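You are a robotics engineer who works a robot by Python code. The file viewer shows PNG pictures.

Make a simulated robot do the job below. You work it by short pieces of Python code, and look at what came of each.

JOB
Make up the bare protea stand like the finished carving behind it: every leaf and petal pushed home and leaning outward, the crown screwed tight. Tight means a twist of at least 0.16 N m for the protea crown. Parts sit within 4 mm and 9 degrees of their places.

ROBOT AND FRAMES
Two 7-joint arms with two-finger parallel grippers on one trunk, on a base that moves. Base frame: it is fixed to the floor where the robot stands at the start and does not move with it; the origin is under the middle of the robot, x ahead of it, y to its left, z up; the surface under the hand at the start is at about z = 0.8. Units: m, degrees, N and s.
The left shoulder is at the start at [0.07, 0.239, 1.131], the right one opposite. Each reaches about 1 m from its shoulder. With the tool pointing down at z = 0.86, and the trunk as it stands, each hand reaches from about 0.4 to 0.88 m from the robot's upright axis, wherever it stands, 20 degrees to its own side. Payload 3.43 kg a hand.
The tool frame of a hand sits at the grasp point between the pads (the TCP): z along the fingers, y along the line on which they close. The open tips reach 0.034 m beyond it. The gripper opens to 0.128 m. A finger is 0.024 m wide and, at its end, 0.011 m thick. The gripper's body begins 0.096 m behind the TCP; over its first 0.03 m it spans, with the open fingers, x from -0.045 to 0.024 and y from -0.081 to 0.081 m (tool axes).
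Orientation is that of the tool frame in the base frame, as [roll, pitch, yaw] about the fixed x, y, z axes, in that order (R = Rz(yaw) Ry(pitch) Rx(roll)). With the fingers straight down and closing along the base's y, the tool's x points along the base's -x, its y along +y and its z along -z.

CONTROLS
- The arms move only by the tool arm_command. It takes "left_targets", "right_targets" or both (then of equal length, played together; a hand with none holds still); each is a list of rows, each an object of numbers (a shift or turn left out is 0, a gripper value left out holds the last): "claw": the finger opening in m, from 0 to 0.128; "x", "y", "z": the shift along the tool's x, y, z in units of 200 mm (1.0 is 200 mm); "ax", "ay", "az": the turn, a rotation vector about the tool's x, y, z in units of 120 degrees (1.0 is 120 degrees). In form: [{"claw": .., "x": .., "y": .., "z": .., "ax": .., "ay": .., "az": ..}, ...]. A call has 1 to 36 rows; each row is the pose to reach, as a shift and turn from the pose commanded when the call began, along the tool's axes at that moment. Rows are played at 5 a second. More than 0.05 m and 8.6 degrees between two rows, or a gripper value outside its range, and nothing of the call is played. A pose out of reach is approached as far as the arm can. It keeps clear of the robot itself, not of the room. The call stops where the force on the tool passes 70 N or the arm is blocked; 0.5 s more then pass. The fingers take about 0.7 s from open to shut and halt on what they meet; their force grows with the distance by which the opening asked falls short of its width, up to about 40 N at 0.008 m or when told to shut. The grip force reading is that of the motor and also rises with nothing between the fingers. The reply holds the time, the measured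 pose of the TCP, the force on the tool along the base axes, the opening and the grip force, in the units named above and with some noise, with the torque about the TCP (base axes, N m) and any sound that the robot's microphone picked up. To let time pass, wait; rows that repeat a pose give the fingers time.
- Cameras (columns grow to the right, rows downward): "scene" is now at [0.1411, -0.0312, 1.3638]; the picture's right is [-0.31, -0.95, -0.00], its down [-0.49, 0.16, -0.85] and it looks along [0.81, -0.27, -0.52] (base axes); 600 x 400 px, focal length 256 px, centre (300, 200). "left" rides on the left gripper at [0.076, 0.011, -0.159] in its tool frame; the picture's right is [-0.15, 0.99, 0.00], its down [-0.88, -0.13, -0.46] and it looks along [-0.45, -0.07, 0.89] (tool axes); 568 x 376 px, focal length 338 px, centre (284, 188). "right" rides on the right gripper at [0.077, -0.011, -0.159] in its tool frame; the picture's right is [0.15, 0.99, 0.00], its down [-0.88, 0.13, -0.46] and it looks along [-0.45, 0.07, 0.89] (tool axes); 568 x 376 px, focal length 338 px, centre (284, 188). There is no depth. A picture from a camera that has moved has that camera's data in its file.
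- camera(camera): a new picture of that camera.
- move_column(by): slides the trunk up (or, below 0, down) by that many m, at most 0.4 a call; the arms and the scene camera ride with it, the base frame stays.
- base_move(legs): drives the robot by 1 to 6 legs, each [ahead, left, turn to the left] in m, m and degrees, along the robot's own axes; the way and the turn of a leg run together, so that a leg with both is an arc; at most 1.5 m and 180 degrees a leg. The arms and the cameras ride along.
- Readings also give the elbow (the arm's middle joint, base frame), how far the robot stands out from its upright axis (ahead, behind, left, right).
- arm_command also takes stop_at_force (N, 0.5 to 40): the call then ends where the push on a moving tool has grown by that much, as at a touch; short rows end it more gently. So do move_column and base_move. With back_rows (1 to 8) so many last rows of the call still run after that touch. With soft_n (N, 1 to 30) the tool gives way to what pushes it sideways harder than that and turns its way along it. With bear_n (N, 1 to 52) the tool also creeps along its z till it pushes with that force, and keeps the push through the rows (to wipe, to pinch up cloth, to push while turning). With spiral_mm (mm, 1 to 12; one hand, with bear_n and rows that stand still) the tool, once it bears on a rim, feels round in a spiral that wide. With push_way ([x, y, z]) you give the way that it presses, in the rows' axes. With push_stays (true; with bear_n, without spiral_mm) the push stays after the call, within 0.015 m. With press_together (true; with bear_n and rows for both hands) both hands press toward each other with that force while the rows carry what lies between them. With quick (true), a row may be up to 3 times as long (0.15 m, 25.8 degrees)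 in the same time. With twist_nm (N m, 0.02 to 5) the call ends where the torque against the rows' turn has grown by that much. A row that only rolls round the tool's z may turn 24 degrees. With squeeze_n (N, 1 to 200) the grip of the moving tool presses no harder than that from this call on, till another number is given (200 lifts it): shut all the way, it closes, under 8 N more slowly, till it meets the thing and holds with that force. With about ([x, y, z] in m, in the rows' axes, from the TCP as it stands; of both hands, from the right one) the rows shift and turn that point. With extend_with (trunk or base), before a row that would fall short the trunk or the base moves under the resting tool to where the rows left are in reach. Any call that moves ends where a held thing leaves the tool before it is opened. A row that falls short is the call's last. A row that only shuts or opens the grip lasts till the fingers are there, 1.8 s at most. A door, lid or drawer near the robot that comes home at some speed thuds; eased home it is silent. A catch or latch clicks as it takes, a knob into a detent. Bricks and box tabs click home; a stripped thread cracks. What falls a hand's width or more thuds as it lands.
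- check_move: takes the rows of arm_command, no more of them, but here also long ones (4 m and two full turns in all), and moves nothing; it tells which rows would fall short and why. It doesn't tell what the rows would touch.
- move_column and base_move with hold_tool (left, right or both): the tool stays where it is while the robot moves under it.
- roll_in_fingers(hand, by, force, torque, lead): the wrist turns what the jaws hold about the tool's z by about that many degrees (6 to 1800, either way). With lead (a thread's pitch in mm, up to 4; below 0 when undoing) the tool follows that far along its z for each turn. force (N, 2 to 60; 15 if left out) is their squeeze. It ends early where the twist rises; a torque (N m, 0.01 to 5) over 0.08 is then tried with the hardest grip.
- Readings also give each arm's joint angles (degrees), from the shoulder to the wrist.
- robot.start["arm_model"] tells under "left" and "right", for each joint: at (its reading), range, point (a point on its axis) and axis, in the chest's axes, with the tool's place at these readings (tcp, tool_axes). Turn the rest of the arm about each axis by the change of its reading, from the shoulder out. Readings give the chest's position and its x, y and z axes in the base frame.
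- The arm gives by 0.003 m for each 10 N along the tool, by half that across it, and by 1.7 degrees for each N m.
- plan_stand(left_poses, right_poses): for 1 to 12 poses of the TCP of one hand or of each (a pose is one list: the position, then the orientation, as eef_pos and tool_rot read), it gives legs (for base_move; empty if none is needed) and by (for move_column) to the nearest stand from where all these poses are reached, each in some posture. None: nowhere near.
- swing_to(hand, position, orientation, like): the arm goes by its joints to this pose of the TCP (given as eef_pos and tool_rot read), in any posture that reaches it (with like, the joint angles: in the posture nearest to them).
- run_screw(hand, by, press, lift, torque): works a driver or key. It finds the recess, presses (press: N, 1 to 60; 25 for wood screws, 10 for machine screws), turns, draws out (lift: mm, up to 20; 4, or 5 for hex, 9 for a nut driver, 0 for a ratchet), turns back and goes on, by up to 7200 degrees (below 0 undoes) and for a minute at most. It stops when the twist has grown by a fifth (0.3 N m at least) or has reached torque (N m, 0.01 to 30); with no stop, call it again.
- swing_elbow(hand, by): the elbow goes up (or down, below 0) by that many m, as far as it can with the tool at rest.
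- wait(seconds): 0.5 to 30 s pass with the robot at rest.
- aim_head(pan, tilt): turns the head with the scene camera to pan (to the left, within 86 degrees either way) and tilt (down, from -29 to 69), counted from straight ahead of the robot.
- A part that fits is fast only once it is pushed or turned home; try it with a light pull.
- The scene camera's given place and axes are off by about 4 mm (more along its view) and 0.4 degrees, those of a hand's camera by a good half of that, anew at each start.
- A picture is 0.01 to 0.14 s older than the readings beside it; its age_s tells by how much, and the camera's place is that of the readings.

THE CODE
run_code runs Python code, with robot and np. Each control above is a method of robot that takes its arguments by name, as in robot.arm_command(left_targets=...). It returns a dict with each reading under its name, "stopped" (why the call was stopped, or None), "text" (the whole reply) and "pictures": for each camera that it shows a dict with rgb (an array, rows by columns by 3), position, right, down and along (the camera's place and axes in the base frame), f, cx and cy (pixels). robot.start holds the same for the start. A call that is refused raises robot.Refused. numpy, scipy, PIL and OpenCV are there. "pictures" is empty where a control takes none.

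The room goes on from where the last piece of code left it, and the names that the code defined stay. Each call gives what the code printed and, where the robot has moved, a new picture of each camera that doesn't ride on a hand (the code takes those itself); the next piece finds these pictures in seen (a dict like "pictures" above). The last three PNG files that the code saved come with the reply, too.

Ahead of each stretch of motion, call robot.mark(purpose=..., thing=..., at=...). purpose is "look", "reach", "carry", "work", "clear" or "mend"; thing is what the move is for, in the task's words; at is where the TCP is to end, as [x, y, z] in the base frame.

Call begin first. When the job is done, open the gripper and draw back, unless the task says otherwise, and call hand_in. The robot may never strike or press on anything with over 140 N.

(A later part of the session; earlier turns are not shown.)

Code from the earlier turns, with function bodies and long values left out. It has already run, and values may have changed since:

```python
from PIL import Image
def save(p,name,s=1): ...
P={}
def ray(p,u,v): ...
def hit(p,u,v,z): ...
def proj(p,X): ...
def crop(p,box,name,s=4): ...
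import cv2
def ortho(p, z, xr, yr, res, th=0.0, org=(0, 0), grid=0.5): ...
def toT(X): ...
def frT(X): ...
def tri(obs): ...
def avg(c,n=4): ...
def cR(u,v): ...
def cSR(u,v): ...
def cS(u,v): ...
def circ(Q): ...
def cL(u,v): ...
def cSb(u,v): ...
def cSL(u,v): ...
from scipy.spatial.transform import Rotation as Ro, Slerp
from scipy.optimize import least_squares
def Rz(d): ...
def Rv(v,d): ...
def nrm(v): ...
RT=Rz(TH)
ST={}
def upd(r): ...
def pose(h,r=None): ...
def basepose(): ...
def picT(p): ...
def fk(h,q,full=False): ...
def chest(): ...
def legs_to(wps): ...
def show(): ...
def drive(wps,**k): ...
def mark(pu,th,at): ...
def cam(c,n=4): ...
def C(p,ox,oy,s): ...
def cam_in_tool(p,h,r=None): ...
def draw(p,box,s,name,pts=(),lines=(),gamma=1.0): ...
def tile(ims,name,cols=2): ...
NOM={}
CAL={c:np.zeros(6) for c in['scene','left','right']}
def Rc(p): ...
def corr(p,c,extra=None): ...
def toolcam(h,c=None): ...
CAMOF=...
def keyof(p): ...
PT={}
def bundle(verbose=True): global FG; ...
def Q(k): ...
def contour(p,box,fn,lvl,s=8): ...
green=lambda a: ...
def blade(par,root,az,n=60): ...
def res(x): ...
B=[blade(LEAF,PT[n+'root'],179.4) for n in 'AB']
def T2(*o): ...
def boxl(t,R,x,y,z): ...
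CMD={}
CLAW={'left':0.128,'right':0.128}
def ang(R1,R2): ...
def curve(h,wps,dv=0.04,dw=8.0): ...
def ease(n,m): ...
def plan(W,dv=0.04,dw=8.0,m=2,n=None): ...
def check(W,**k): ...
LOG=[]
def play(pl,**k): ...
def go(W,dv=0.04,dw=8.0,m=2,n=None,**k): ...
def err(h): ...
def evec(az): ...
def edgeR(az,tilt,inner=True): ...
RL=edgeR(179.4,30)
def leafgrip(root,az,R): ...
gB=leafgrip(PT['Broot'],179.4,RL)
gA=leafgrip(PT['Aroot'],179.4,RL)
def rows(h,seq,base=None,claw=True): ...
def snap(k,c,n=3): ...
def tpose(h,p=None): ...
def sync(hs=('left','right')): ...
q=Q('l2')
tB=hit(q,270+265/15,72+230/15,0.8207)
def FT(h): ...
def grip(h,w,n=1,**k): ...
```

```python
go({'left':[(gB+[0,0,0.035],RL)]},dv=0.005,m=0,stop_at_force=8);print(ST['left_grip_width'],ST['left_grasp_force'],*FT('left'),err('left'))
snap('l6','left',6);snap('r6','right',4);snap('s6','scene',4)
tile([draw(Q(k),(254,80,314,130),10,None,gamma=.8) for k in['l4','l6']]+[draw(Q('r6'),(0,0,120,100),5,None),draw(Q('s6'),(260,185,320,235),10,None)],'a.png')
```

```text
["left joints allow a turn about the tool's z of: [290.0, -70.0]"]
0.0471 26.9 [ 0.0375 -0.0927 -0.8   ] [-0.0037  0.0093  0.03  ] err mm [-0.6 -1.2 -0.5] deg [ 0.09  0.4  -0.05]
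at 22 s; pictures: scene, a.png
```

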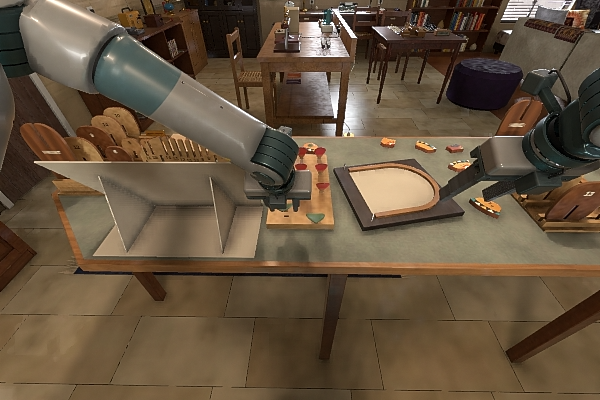

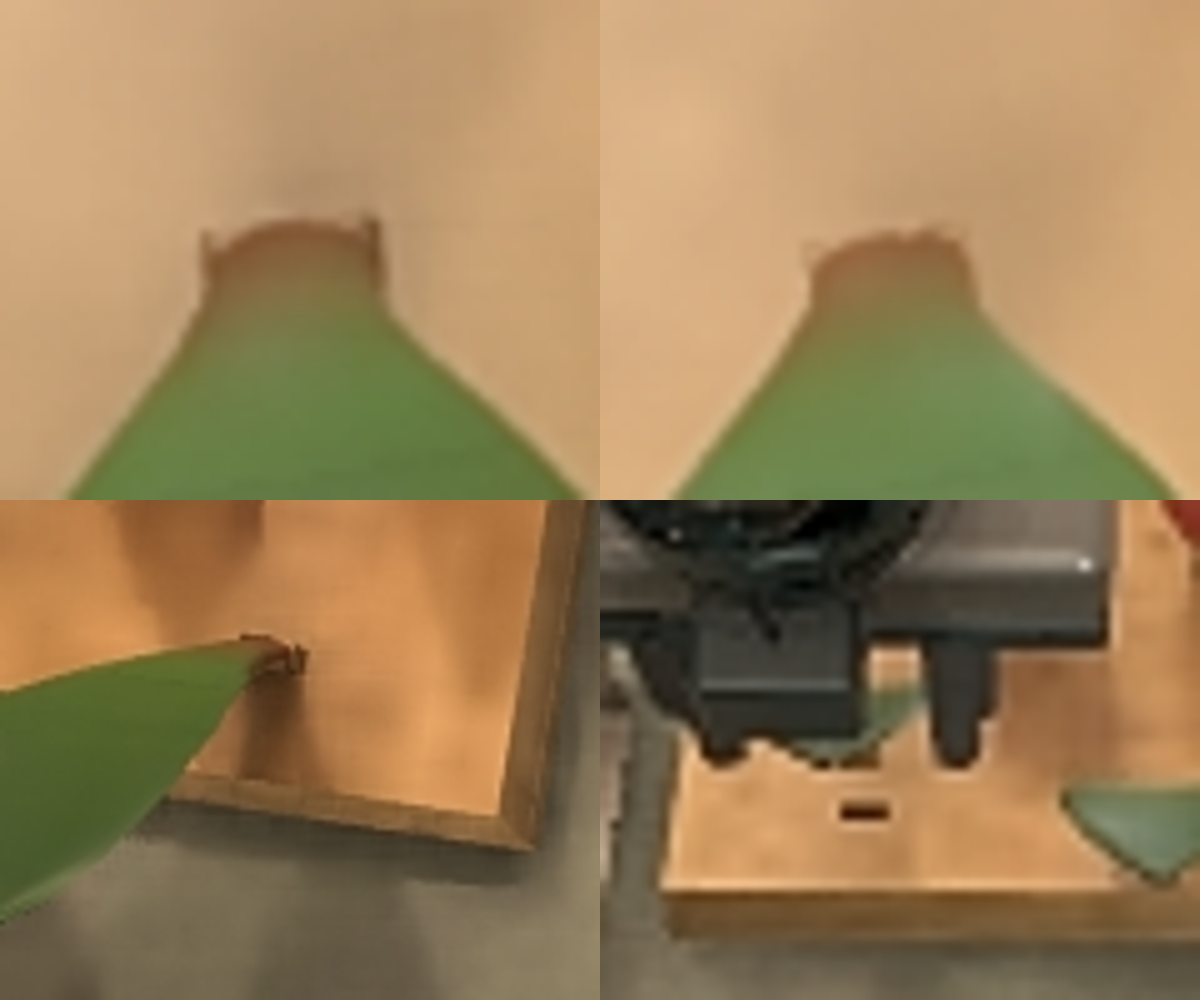

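```python
HELD={}
HELD['left']=dict(pic='l4')
mark('reach','leaf',gA)
W={'left':[([0.50,0.80,1.03],RL),([0.42,0.97,1.08],RL)],'right':[([0.51,0.60,1.03],RL,0.07),(gA-RL[:,2]*0.10,RL,0.064),(gA-RL[:,2]*0.05,RL,0.064)]}
check(W);go(W,dv=0.035);show();print(err('left'),err('right'))
snap('r7','right',4);snap('s7','scene',6);snap('l7','left',4)
draw(Q('r7'),(184,0,384,200),5,'a.png',lines=[x for b in B for x in b])
u,v=proj(Q('s7'),CMD['left'][0]).astype(int)
draw(Q('s7'),(u-50,v-50,u+50,v+50),8,'b.png')
```

```text
11 left hand would fall short: row 8, 9, 10, 11 (row 8: joint 4 at its end (1 is at the shoulder); short by 0.011 m and 0.0 degrees; the last pose is in reach with the trunk moved by -0.05 m; with extend_with the robot looks for a place from which the rows are in reach)
['left hand out of reach, approached as far as the arm can: row 10 (row 10: joint 4 at its end (1 is at the shoulder); short by 0.022 m and 0.0 degrees)', "left joints allow a turn about the tool's z of: [270.0, -60.0]", "right joints allow a turn about the tool's z of: [60.0, -290.0]"]
t 25.3 stopped None base [-0.0016  0.7392  0.3   ] chestz 1.1308
left [0.4428 0.8876 1.0749] F [-0.0927 -0.0375  0.2   ] w 0.0471 27.0 q [144.1, 33.4, -117.4, 144.1, -88.5, 65.8, 104.6]
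right [0.5309 0.7106 0.9915] F [ 0.296   0.3353 -0.2   ] w 0.0652 0.0 q [123.1, 16.7, -114.1, 127.8, -102.4, 70.7, 113.6]
err mm [ 22.8 -82.4  -5.1] deg [0.18 0.3  0.1 ] err mm [-33.   -1.6  54.9] deg [-0.17 -0.1  -0.1 ]
at 25 s; pictures: scene, a.png, b.png
```

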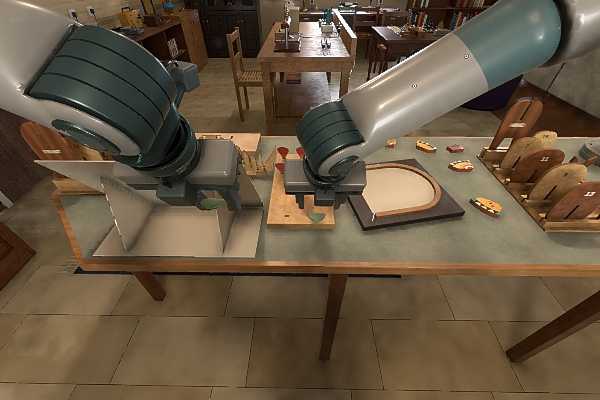

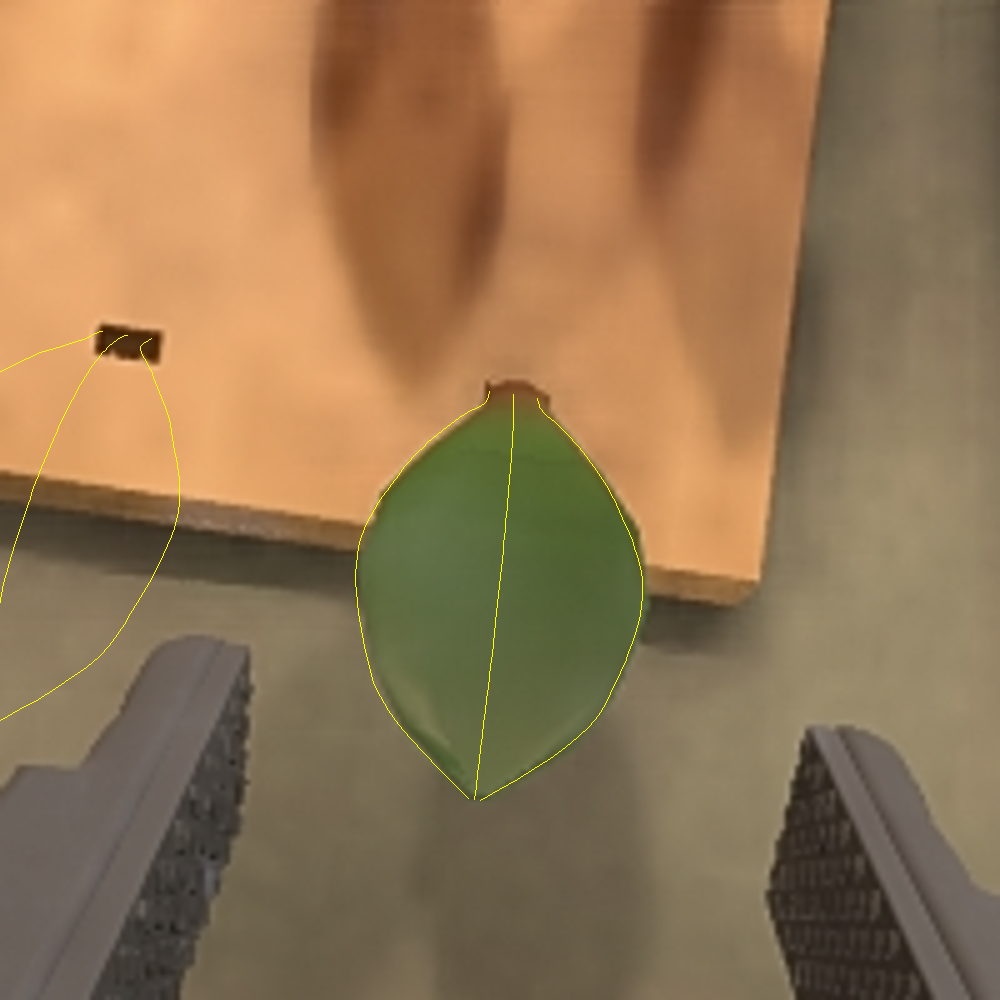

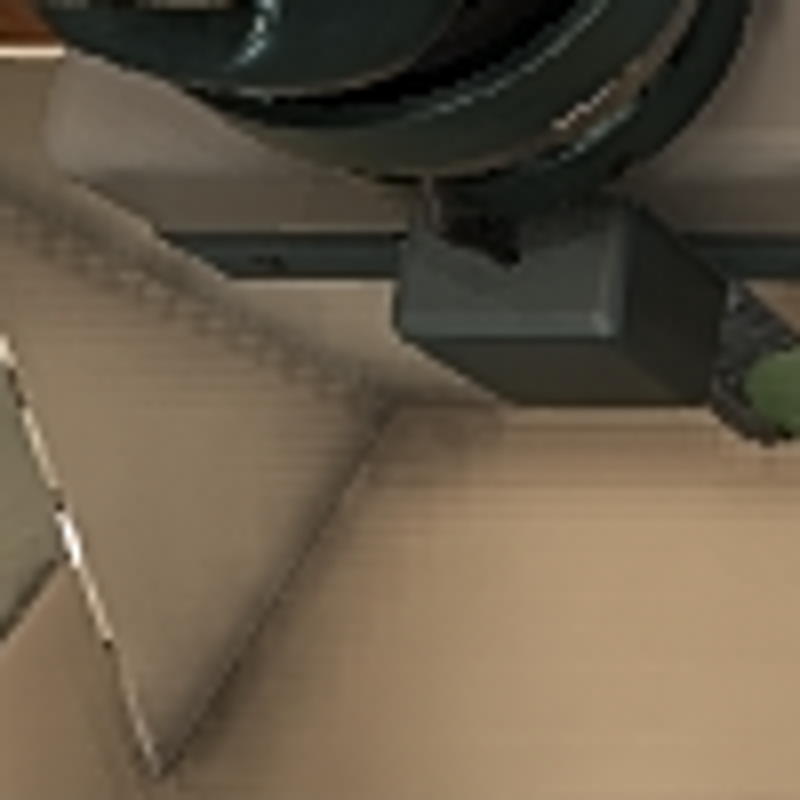

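```python
sync();CLAW['right']=0.065
def go(W,dv=0.04,dw=8.0,m=2,n=None,chk=True,**k):
    pl=plan(W,dv,dw,m,n)
    if chk:
        N=len(list(pl.values())[0]);idx=np.unique(np.linspace(0,N-1,min(N,36)).round().astype(int))
        t=robot.check_move(**{h+'_targets':rows(h,[s[i] for i in idx]) for h,s in pl.items()})['text']
        if 'every row is in reach' not in t: raise RuntimeError(t)
    r=play(pl,**k)
    if 'out of reach' in r['text']: sync(pl.keys());raise RuntimeError('fell short')
    return r
q=Q('r7');print('slotB',[hit(q,184+u/5,v/5,0.8207) for u,v in[(98,322),(163,330),(160,364),(94,355)]])
go({'right':[(gA-RL[:,2]*0.04,RL,0.064),(gA,RL,0.064)]},dv=0.025);print(err('right'))
snap('r8','right',4);draw(Q('r8'),(184,20,384,220),5,'a.png',lines=[x for b in B for x in b],pts=[CMD['right'][0]+RL[:,2]*0.015])
t=toolcam('right');print(proj(t,[[0,0,0.015],[0,-0.0244,0.015],[0,0.0244,0.015]]))
```

```text
slotB [array([0.6523, 0.7968, 0.8207]), array([0.6525, 0.7837, 0.8207]), array([0.6455, 0.7834, 0.8207]), array([0.6454, 0.7967, 0.8207])]
["right joints allow a turn about the tool's z of: [90.0, -300.0]"]
err mm [ 1.  -0.6  1.4] deg [-0.17 -0.1  -0.  ]
[[288.0954 168.7622]
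 [243.8172 162.7943]
 [331.6472 174.6323]]
at 27 s; pictures: scene, a.png
```

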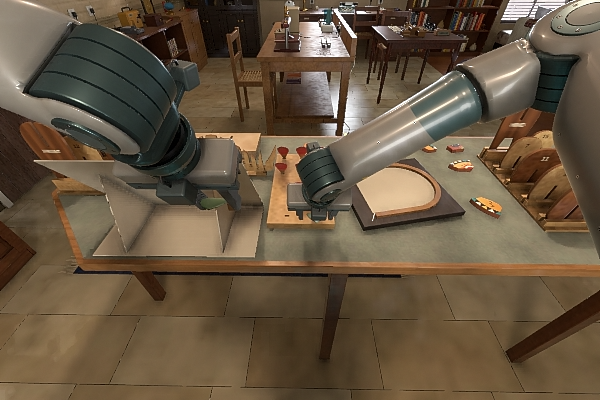

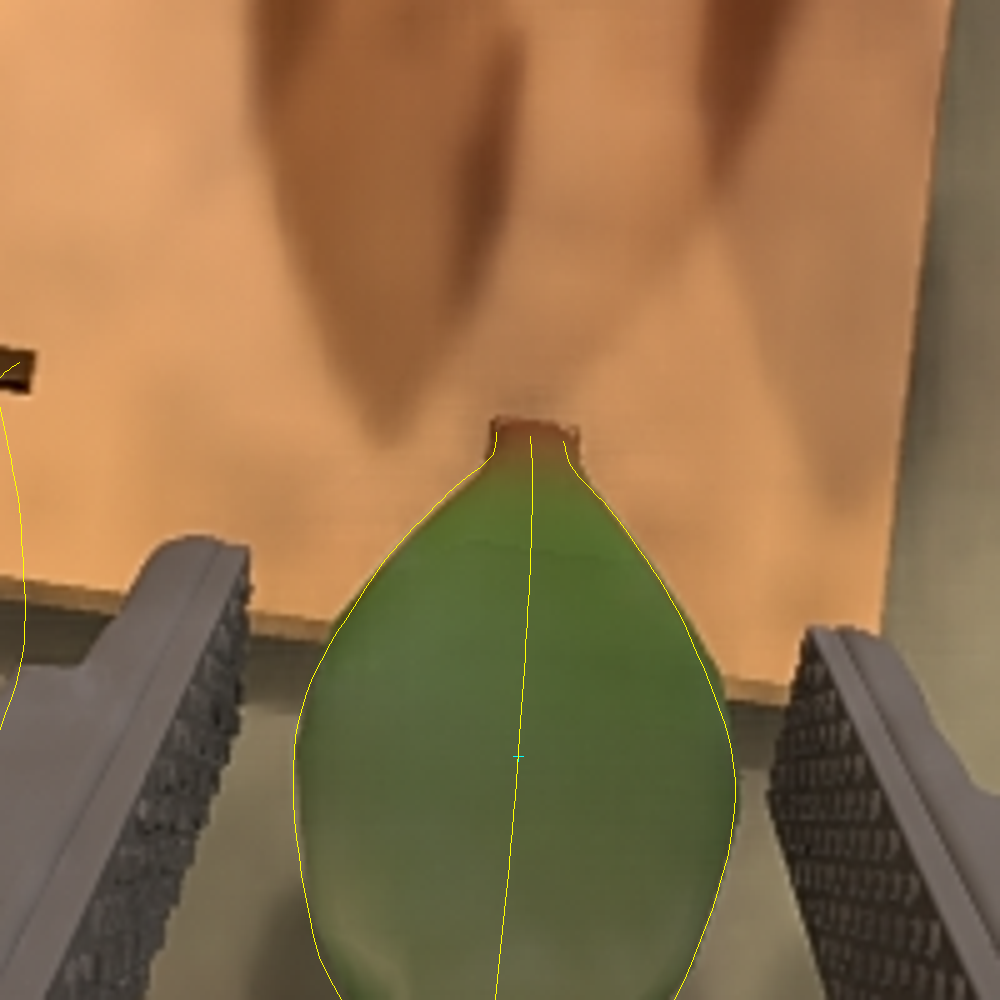

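```python
grip('right',0.0,squeeze_n=30);print(ST['right_grip_width'],ST['right_grasp_force'],*FT('right'))
snap('r9','right',4);HELD['right']=dict(pic='r9')
mark('carry','leaf',[0.45,0.58,1.075])
go({'right':[(gA+[0,0,0.025],RL)]},dv=0.008,m=1,stop_at_force=8);print(*FT('right'))
go({'right':[([0.53,0.69,1.0],RL),([0.47,0.60,1.075],RL)]});print(err('right'))
r=upd(robot.move_column(by=0.2));sync();show();print(ST['stands out'],toT(ST['left_elbow']),toT(ST['right_elbow']))
snap('r10','right',4);snap('l10','left',4);snap('s10','scene',4)
tile([draw(Q(k),(234,70,334,170),6,None,gamma=.8) for k in['r9','r10','l4','l10']],'a.png')
```

```text
0.0474 27.0 [-1.2269  0.3671  0.9   ] [ 0.03   -0.0742  0.03  ]
["right joints allow a turn about the tool's z of: [90.0, -300.0]"]
[-0.1695  0.6865 -0.4   ] [-0.0037  0.0093  0.    ]
["right joints allow a turn about the tool's z of: [60.0, -270.0]"]
err mm [-0.6 -2.2  1.3] deg [ 0.09  0.1  -0.05]
t 35.0 stopped None base [-0.0016  0.7391  0.3   ] chestz 1.328
left [0.4441 0.8875 1.274 ] F [-0.3156 -0.0197  0.3   ] w 0.0471 26.4 q [144.6, 33.3, -117.8, 143.9, -88.1, 65.3, 104.2]
right [0.4702 0.5962 1.2754] F [ 0.6884 -0.369   0.2   ] w 0.0476 25.9 q [137.0, 35.8, -111.3, 140.6, -89.7, 72.9, 103.3]
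[0.498, 0.299, 0.531, 0.544] [0.2955 1.1932 1.624 ] [0.3305 0.2769 1.5856]
at 35 s; pictures: scene, a.png
```

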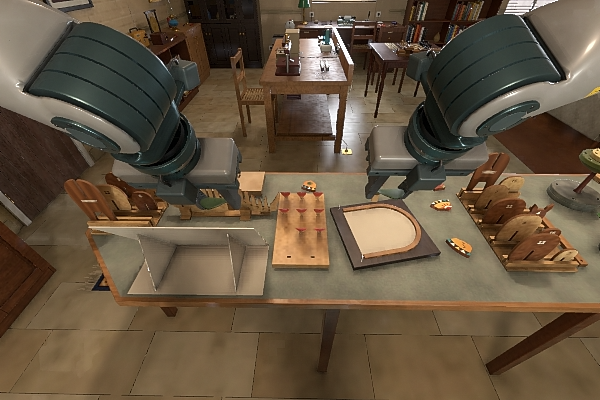

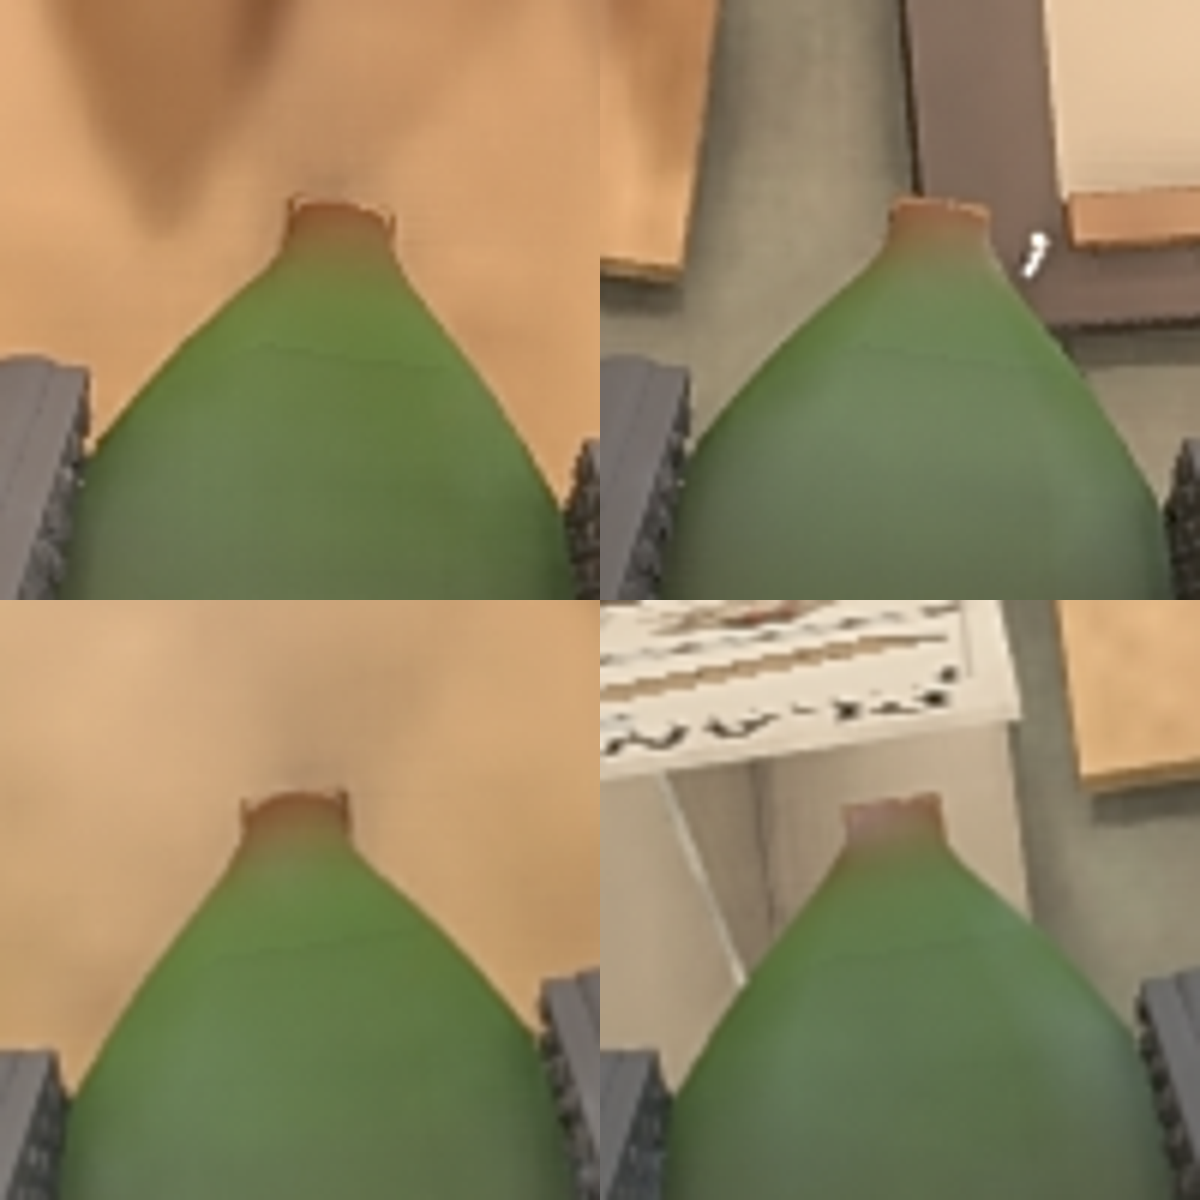

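```python
mark('carry','leaves',[1.1,-0.42,1.275])
upd(robot.aim_head(pan=-55,tilt=48))
drive([(0.04,-0.1,0),(0.08,-0.9,0)]);sync();show()
snap('s11','scene',2);snap('r11','right',2);snap('l11','left',2)
save(P['s11'],'a.png',2);tile([draw(Q(k),(0,0,568,376),1.2,None) for k in['l11','r11']],'b.png')
Image.fromarray(ortho(Q('s11'),0.0,(-0.6,2.4),(-3,0),0.004,0,grid=0.25)).save('c.png')
```

```text
t 45.2 stopped None base [ 0.0799 -0.9151 -0.4   ] chestz 1.3282
left [ 0.5239 -0.7667  1.2733] F [ 0.0412 -1.1697 -0.7   ] w 0.0471 27.0 q [144.6, 33.5, -117.7, 144.1, -88.5, 65.2, 104.5]
right [ 0.5456 -1.0567  1.2755] F [ 0.0749 -0.1854  0.5   ] w 0.0476 26.3 q [137.0, 35.7, -111.3, 140.5, -89.7, 72.9, 103.2]
at 45 s; pictures: scene, a.png, b.png, c.png
```

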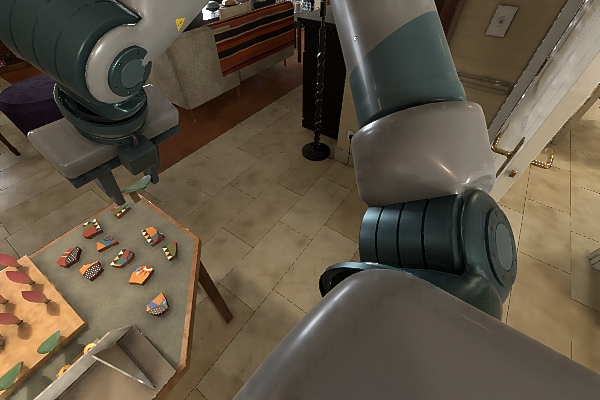

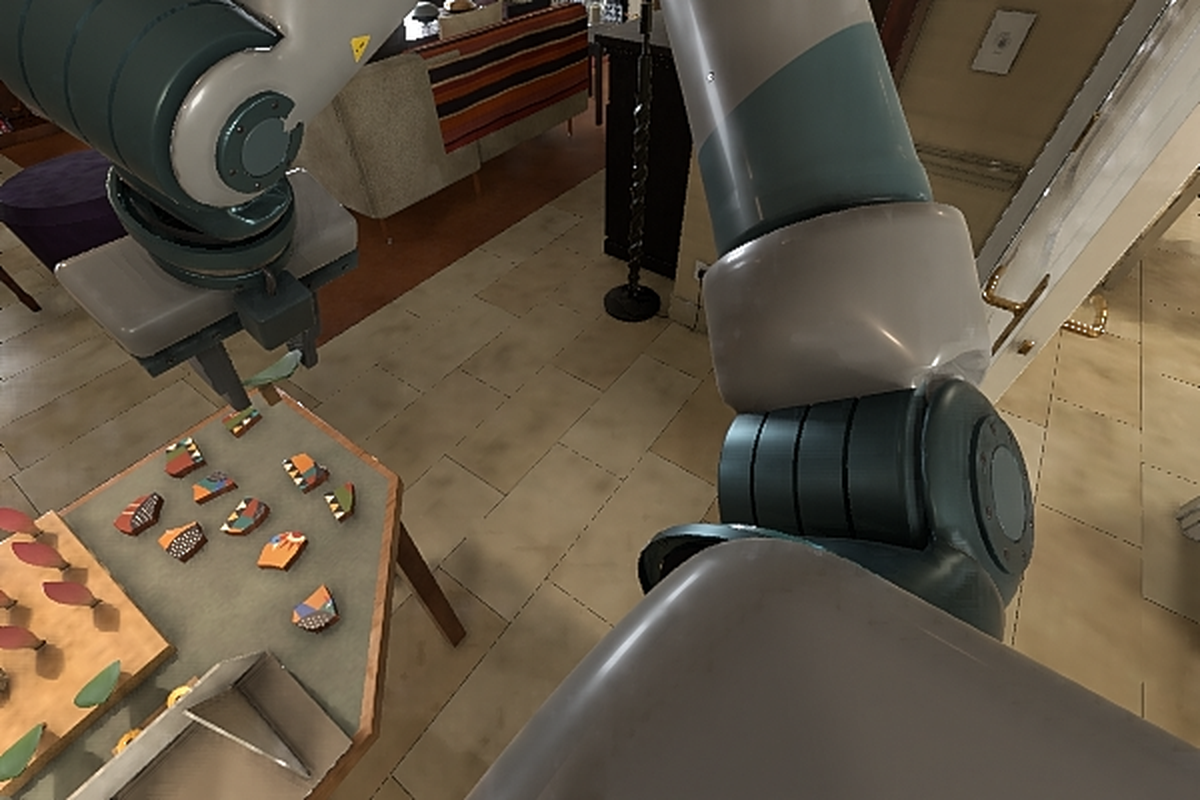

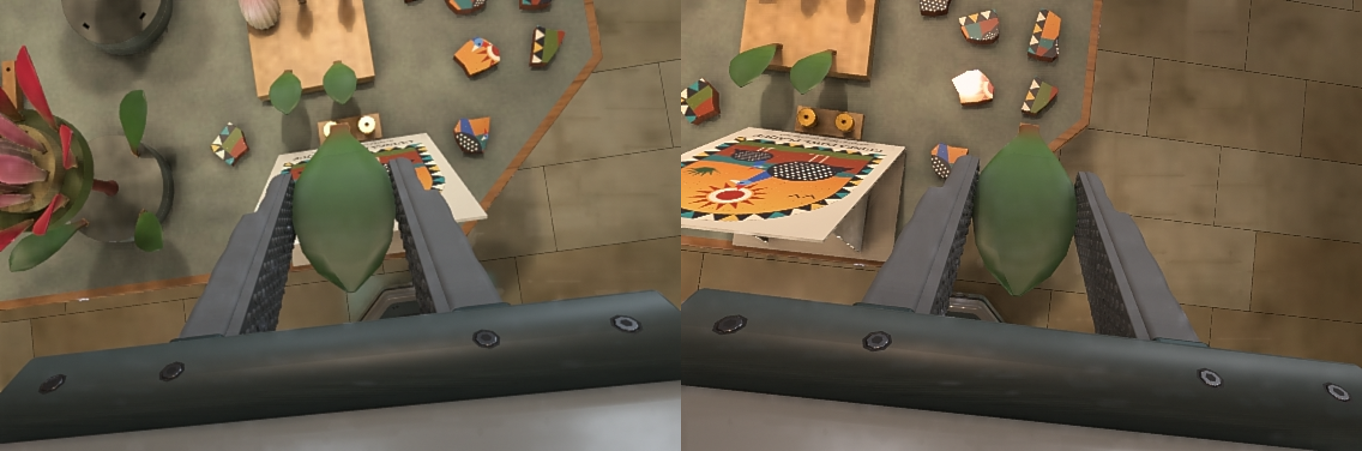

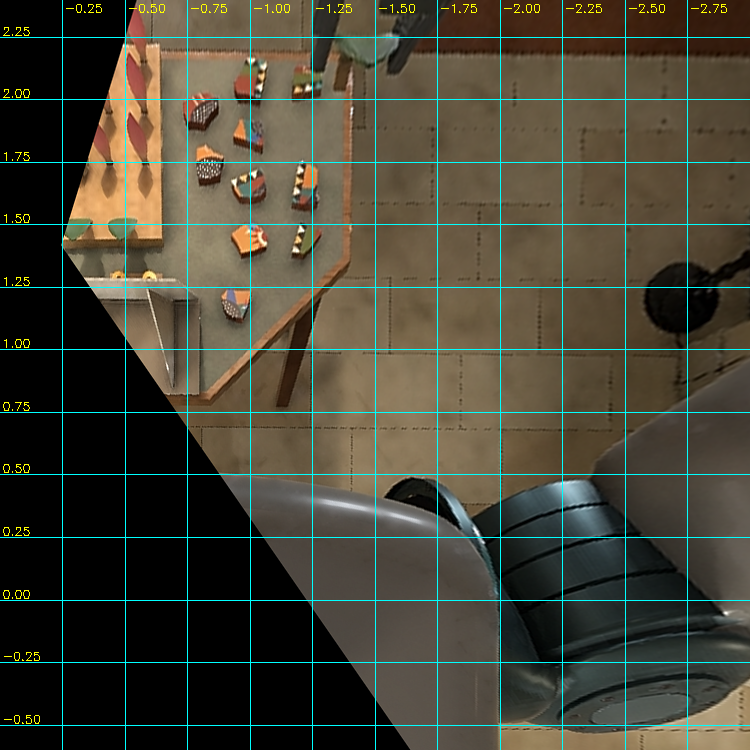

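```python
upd(robot.aim_head(pan=0,tilt=50))
drive([(0.34,-1.40,45),(0.85,-1.66,92),(1.42,-1.52,140),(1.60,-1.0,175),(1.55,-0.42,180)]);sync();show()
snap('s12','scene',6);snap('r12','right',6);snap('l12','left',6)
save(P['s12'],'a.png',2);save(P['l12'],'b.png',2);save(P['r12'],'c.png',2)
```

```text
t 62.0 stopped None base [  1.5602  -0.4336 179.9   ] chestz 1.3279
left [ 1.1164 -0.5783  1.2739] F [-0.6865 -0.1695 -0.2   ] w 0.0471 26.8 q [144.6, 33.5, -117.7, 144.1, -88.4, 65.2, 104.6]
right [ 1.0923 -0.2874  1.2761] F [-0.0731 -0.3531 -0.6   ] w 0.0476 26.1 q [137.0, 35.7, -111.3, 140.5, -89.7, 72.9, 103.2]
at 62 s; pictures: scene, a.png, b.png, c.png
```

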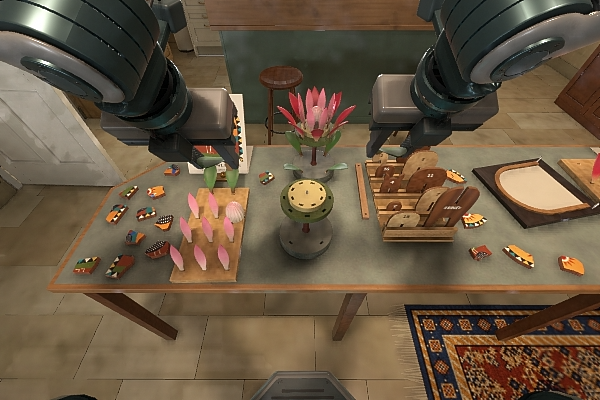

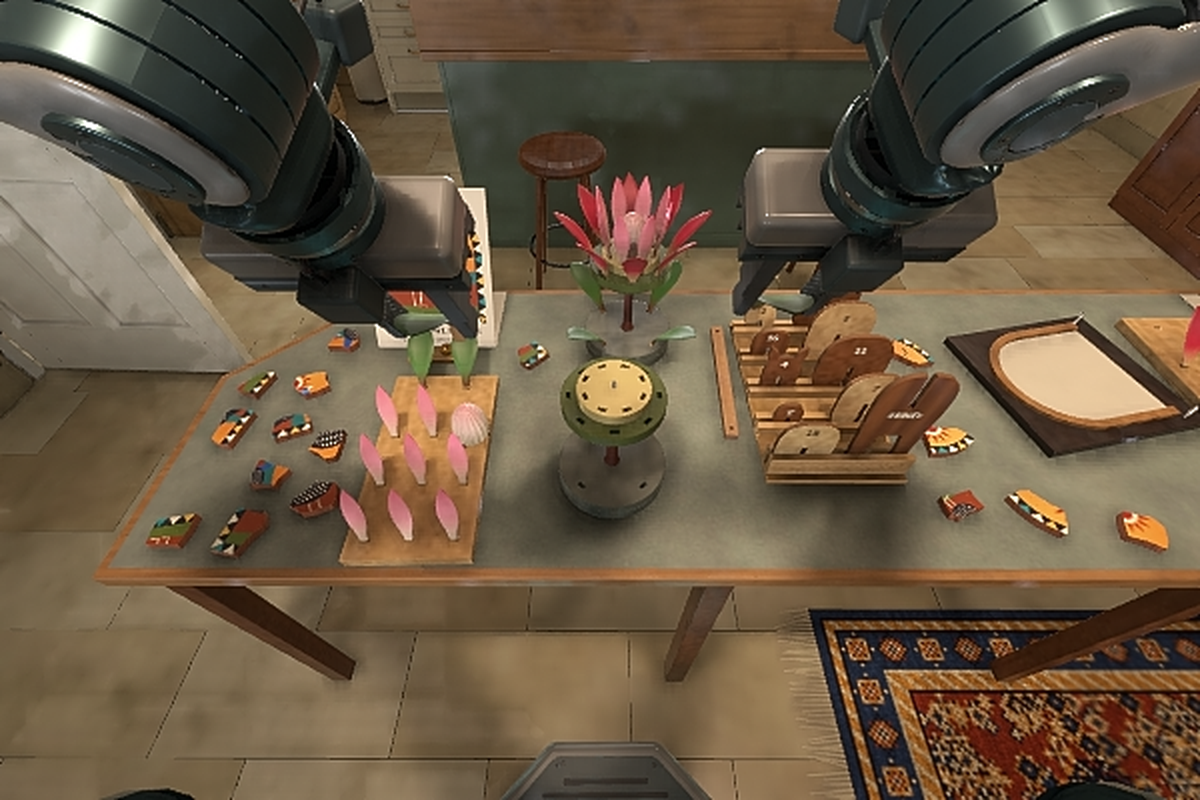

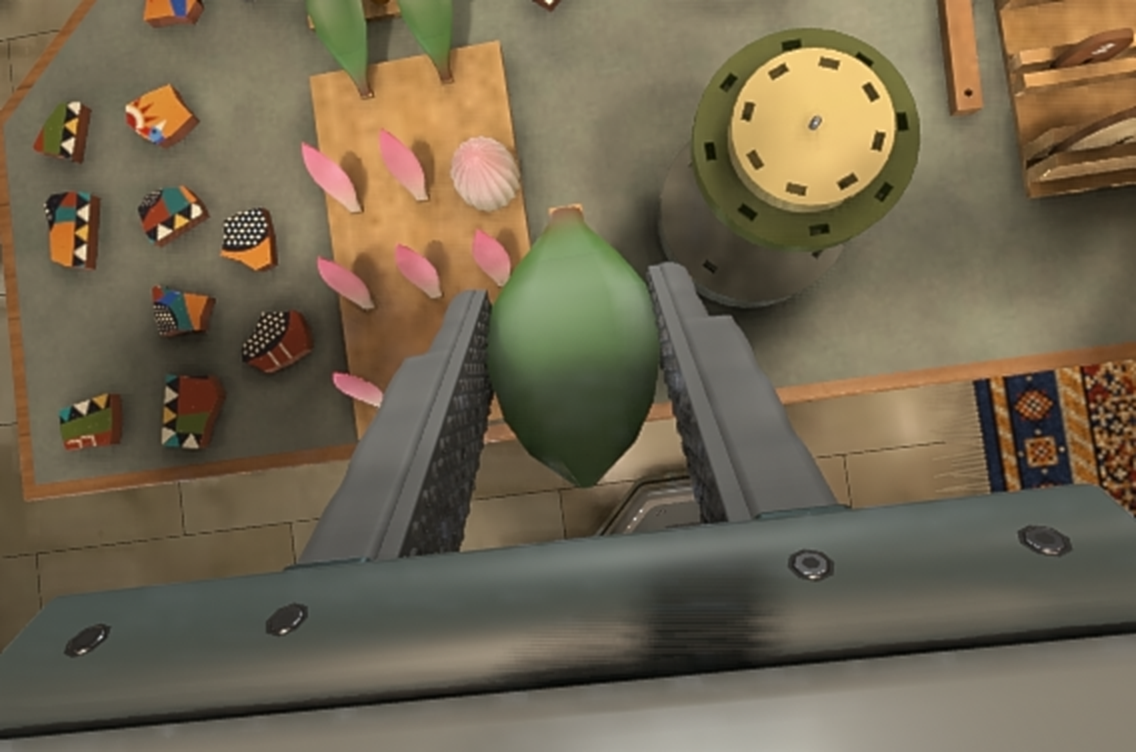

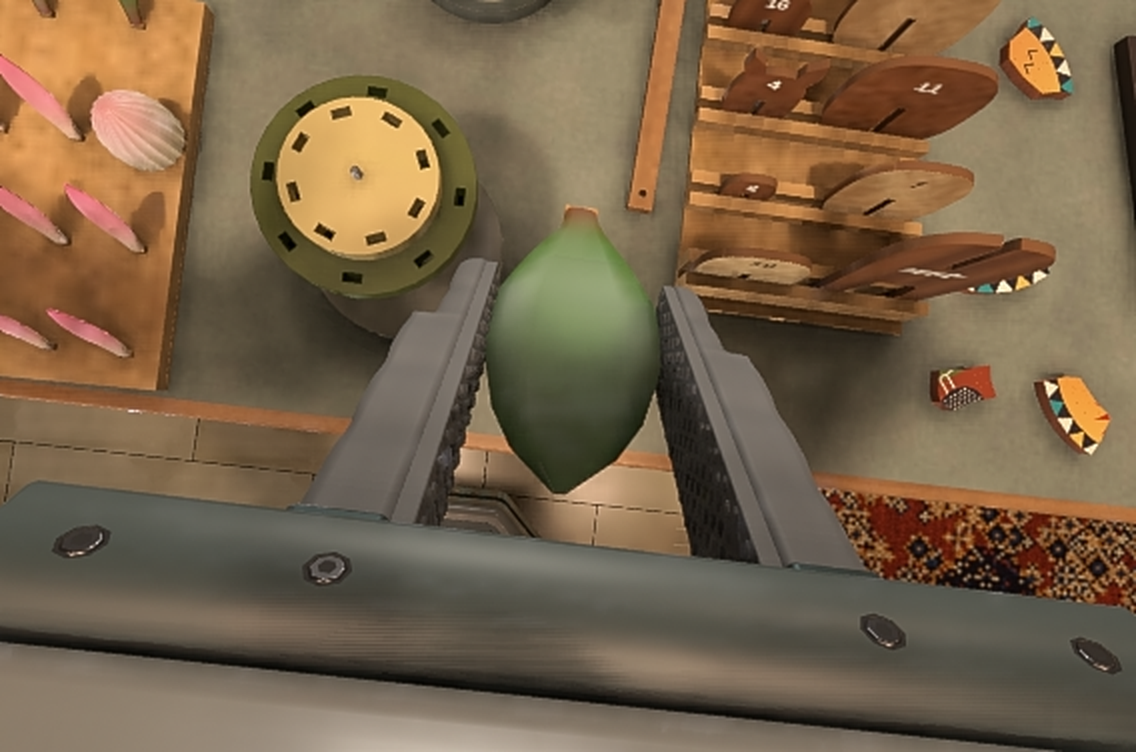

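```python
def blob(p,u,v,rad=7,s=6,lvl=0.72):
    u0,v0=int(round(u))-rad,int(round(v))-rad
    a=np.array(Image.fromarray(p['rgb']).crop((u0,v0,u0+2*rad,v0+2*rad)).resize((2*rad*s,2*rad*s),Image.BICUBIC)).astype(float)
    g=a[...,:2].mean(2);bg=np.median(g);n,lab,st,ce=cv2.connectedComponentsWithStats((g<bg*lvl).astype(np.uint8))
    if n<2: return None
    d=np.linalg.norm((ce[1:]+0.5)/s+[u0,v0]-[u,v],axis=1)+1e3*(st[1:,4]<2*s*s);i=1+np.argmin(d)
    return (ce[i]+0.5)/s+[u0,v0]
seeds={'l12':dict(I=[(870,91),(878,140),(848,181),(796,190),(755,160),(748,112),(779,70),(829,63)],O=[(902,121),(884,192),(819,229),(748,212),(710,151),(729,82)],L=[(710,266)]),
'r12':dict(I=[(423,159),(416,208),(375,239),(324,233),(293,191),(300,142),(341,113),(392,119)],O=[(460,196),(423,259),(351,277),(288,241),(268,171),(441,128)],L=[]),
's12':dict(I=[],O=[(614,428),(580,418),(647,420)],L=[(581,485),(639,486)])}
SOBS=[]
for k,d in seeds.items():
    for t,L in d.items():
        for u,v in L:
            b=blob(P[k],u/2,v/2,rad=7 if k!='s12' else 4);SOBS.append((k,t,*b))
OFF={'I':22.5,'O':0,'L':45}
def slotpos(x,t,az):
    i='IOL'.index(t);return np.array([x[0],x[1],x[4+2*i]])+evec(az+x[2])*x[3+2*i]
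x0=np.array([0.975,-0.42,0,0.042,1.015,0.061,1.0,0.069,0.84])
X,_=tri([(Q('l12'),815/2,123/2),(Q('r12'),356/2,173/2)]);print('stud',X,_);x0[:2]=X[:2]
def label(k,t,u,v):
    az=[OFF[t]+45*i for i in range(8)] if t!='L' else [45,135,225,315]
    return az[int(np.argmin([np.linalg.norm(proj(Q(k),slotpos(x0,t,a))-[u,v]) for a in az]))]
SO=[(k,t,label(k,t,u,v),u,v) for k,t,u,v in SOBS]
def res(x):
    r=[];ks=['l12','r12','s12'];QQ={k:corr(P[k],CAL[CAMOF[k]],x[9+6*i:15+6*i]) for i,k in enumerate(ks)}
    for k,t,a,u,v in SO: r+=list((proj(QQ[k],slotpos(x,t,a))-[u,v])/0.3)
    r+=list(x[9:]/np.tile([.001,.001,.001,.002,.002,.002],3));return np.array(r)
s=least_squares(res,np.r_[x0,np.zeros(18)],x_scale=np.r_[.001,.001,1,[.001]*24],loss='soft_l1');STAND=s.x[:9].copy();print(STAND);print(s.x[9:].reshape(3,6)*1000);print((res(s.x)[:-18]*0.3).round(1))
tile([draw(Q('l12'),(325,5,475,160),5,None),draw(Q('r12'),(115,25,265,180),5,None)],'a.png')
draw(Q('s12'),(160,75,400,295),5,'b.png')
```

```text
stud [ 0.9698 -0.4187  1.0193] [9.019449990314531e-05, 9.019449990347434e-05]
[ 0.9689 -0.4191 -0.5932  0.0423  1.0117  0.0633  0.9944  0.0683  0.8328]
[[-0.0156 -0.2503 -0.3158 -2.3078  0.4804  0.1081]
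 [ 0.2036  0.1417  0.1944 -0.4143 -0.0446  0.0861]
 [-0.187   0.1031  0.111   0.8555  0.6348 -0.1872]]
[-0.   0.   0.  -0.1  0.   0.   0.  -0.   0.1  0.1  0.1 -0.   0.1 -0.   0.   0.  -0.2 -0.1 -0.   0.  -0.   0.   0.1  0.  -0.1  0.  -0.   0.1 -0.2 -0.1  0.
  0.1  0.1  0.1  0.   0.   0.  -0.  -0.   0.1 -0.  -0.  -0.  -0.  -0.   0.  -0.1 -0.   0.3  0.   0.1 -0.1  0.   0.  -0.4 -0.5 -0.   0.1 -0.1  0.1  0.  -0.1
 -0.1 -0.1  0.2 -0.   0.1  0. ]
at 62 s; pictures: a.png, b.png
```

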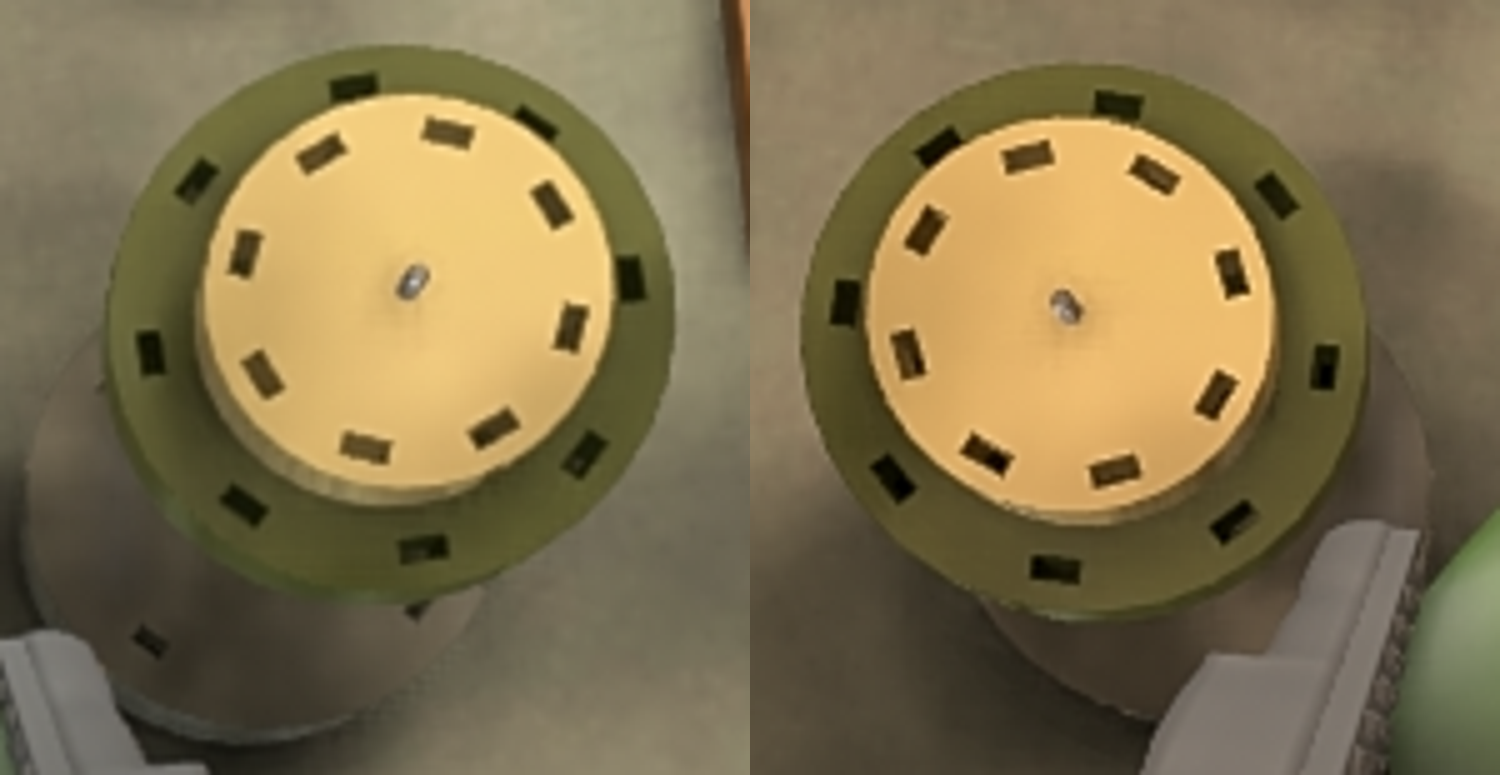

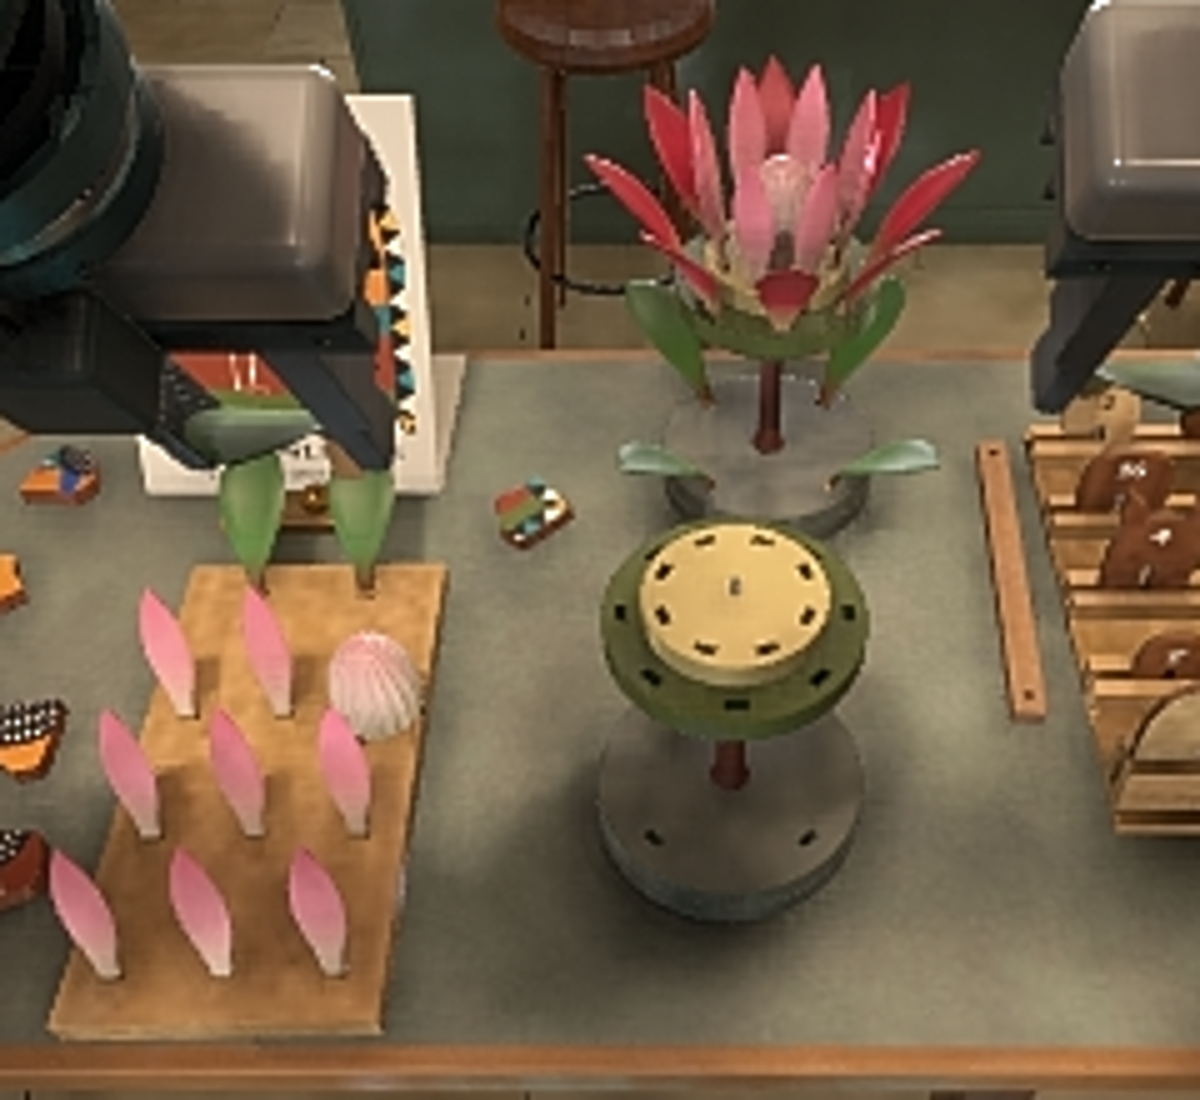

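```python
tile([draw(Q(k),(264,90,304,120),15,None,gamma=.9) for k in['l4','l12']]+[draw(Q(k),(270,90,310,120),15,None,gamma=.9) for k in['r9','r12']],'a.png')
for k,h in[('l4','left'),('l5','left'),('r9','right'),('r8','right')]:
    print(k,tpose(h,P[k])[0],P[k]['meas'][h][0],P[k]['cmd'][h][0])
```

```text
l4 [0.5881 0.7921 0.8941] [0.5884 0.7914 0.892 ] [0.5897 0.7914 0.8932]
l5 [0.5888 0.7908 0.8984] [0.5889 0.7922 0.8988] [0.5897 0.7914 0.8972]
r9 [0.589  0.7102 0.8946] [0.5896 0.7108 0.8949] [0.5888 0.7119 0.8933]
r8 [0.5901 0.7119 0.8939] [0.5898 0.7113 0.8947] [0.5888 0.7119 0.8933]
at 62 s; pictures: a.png
```

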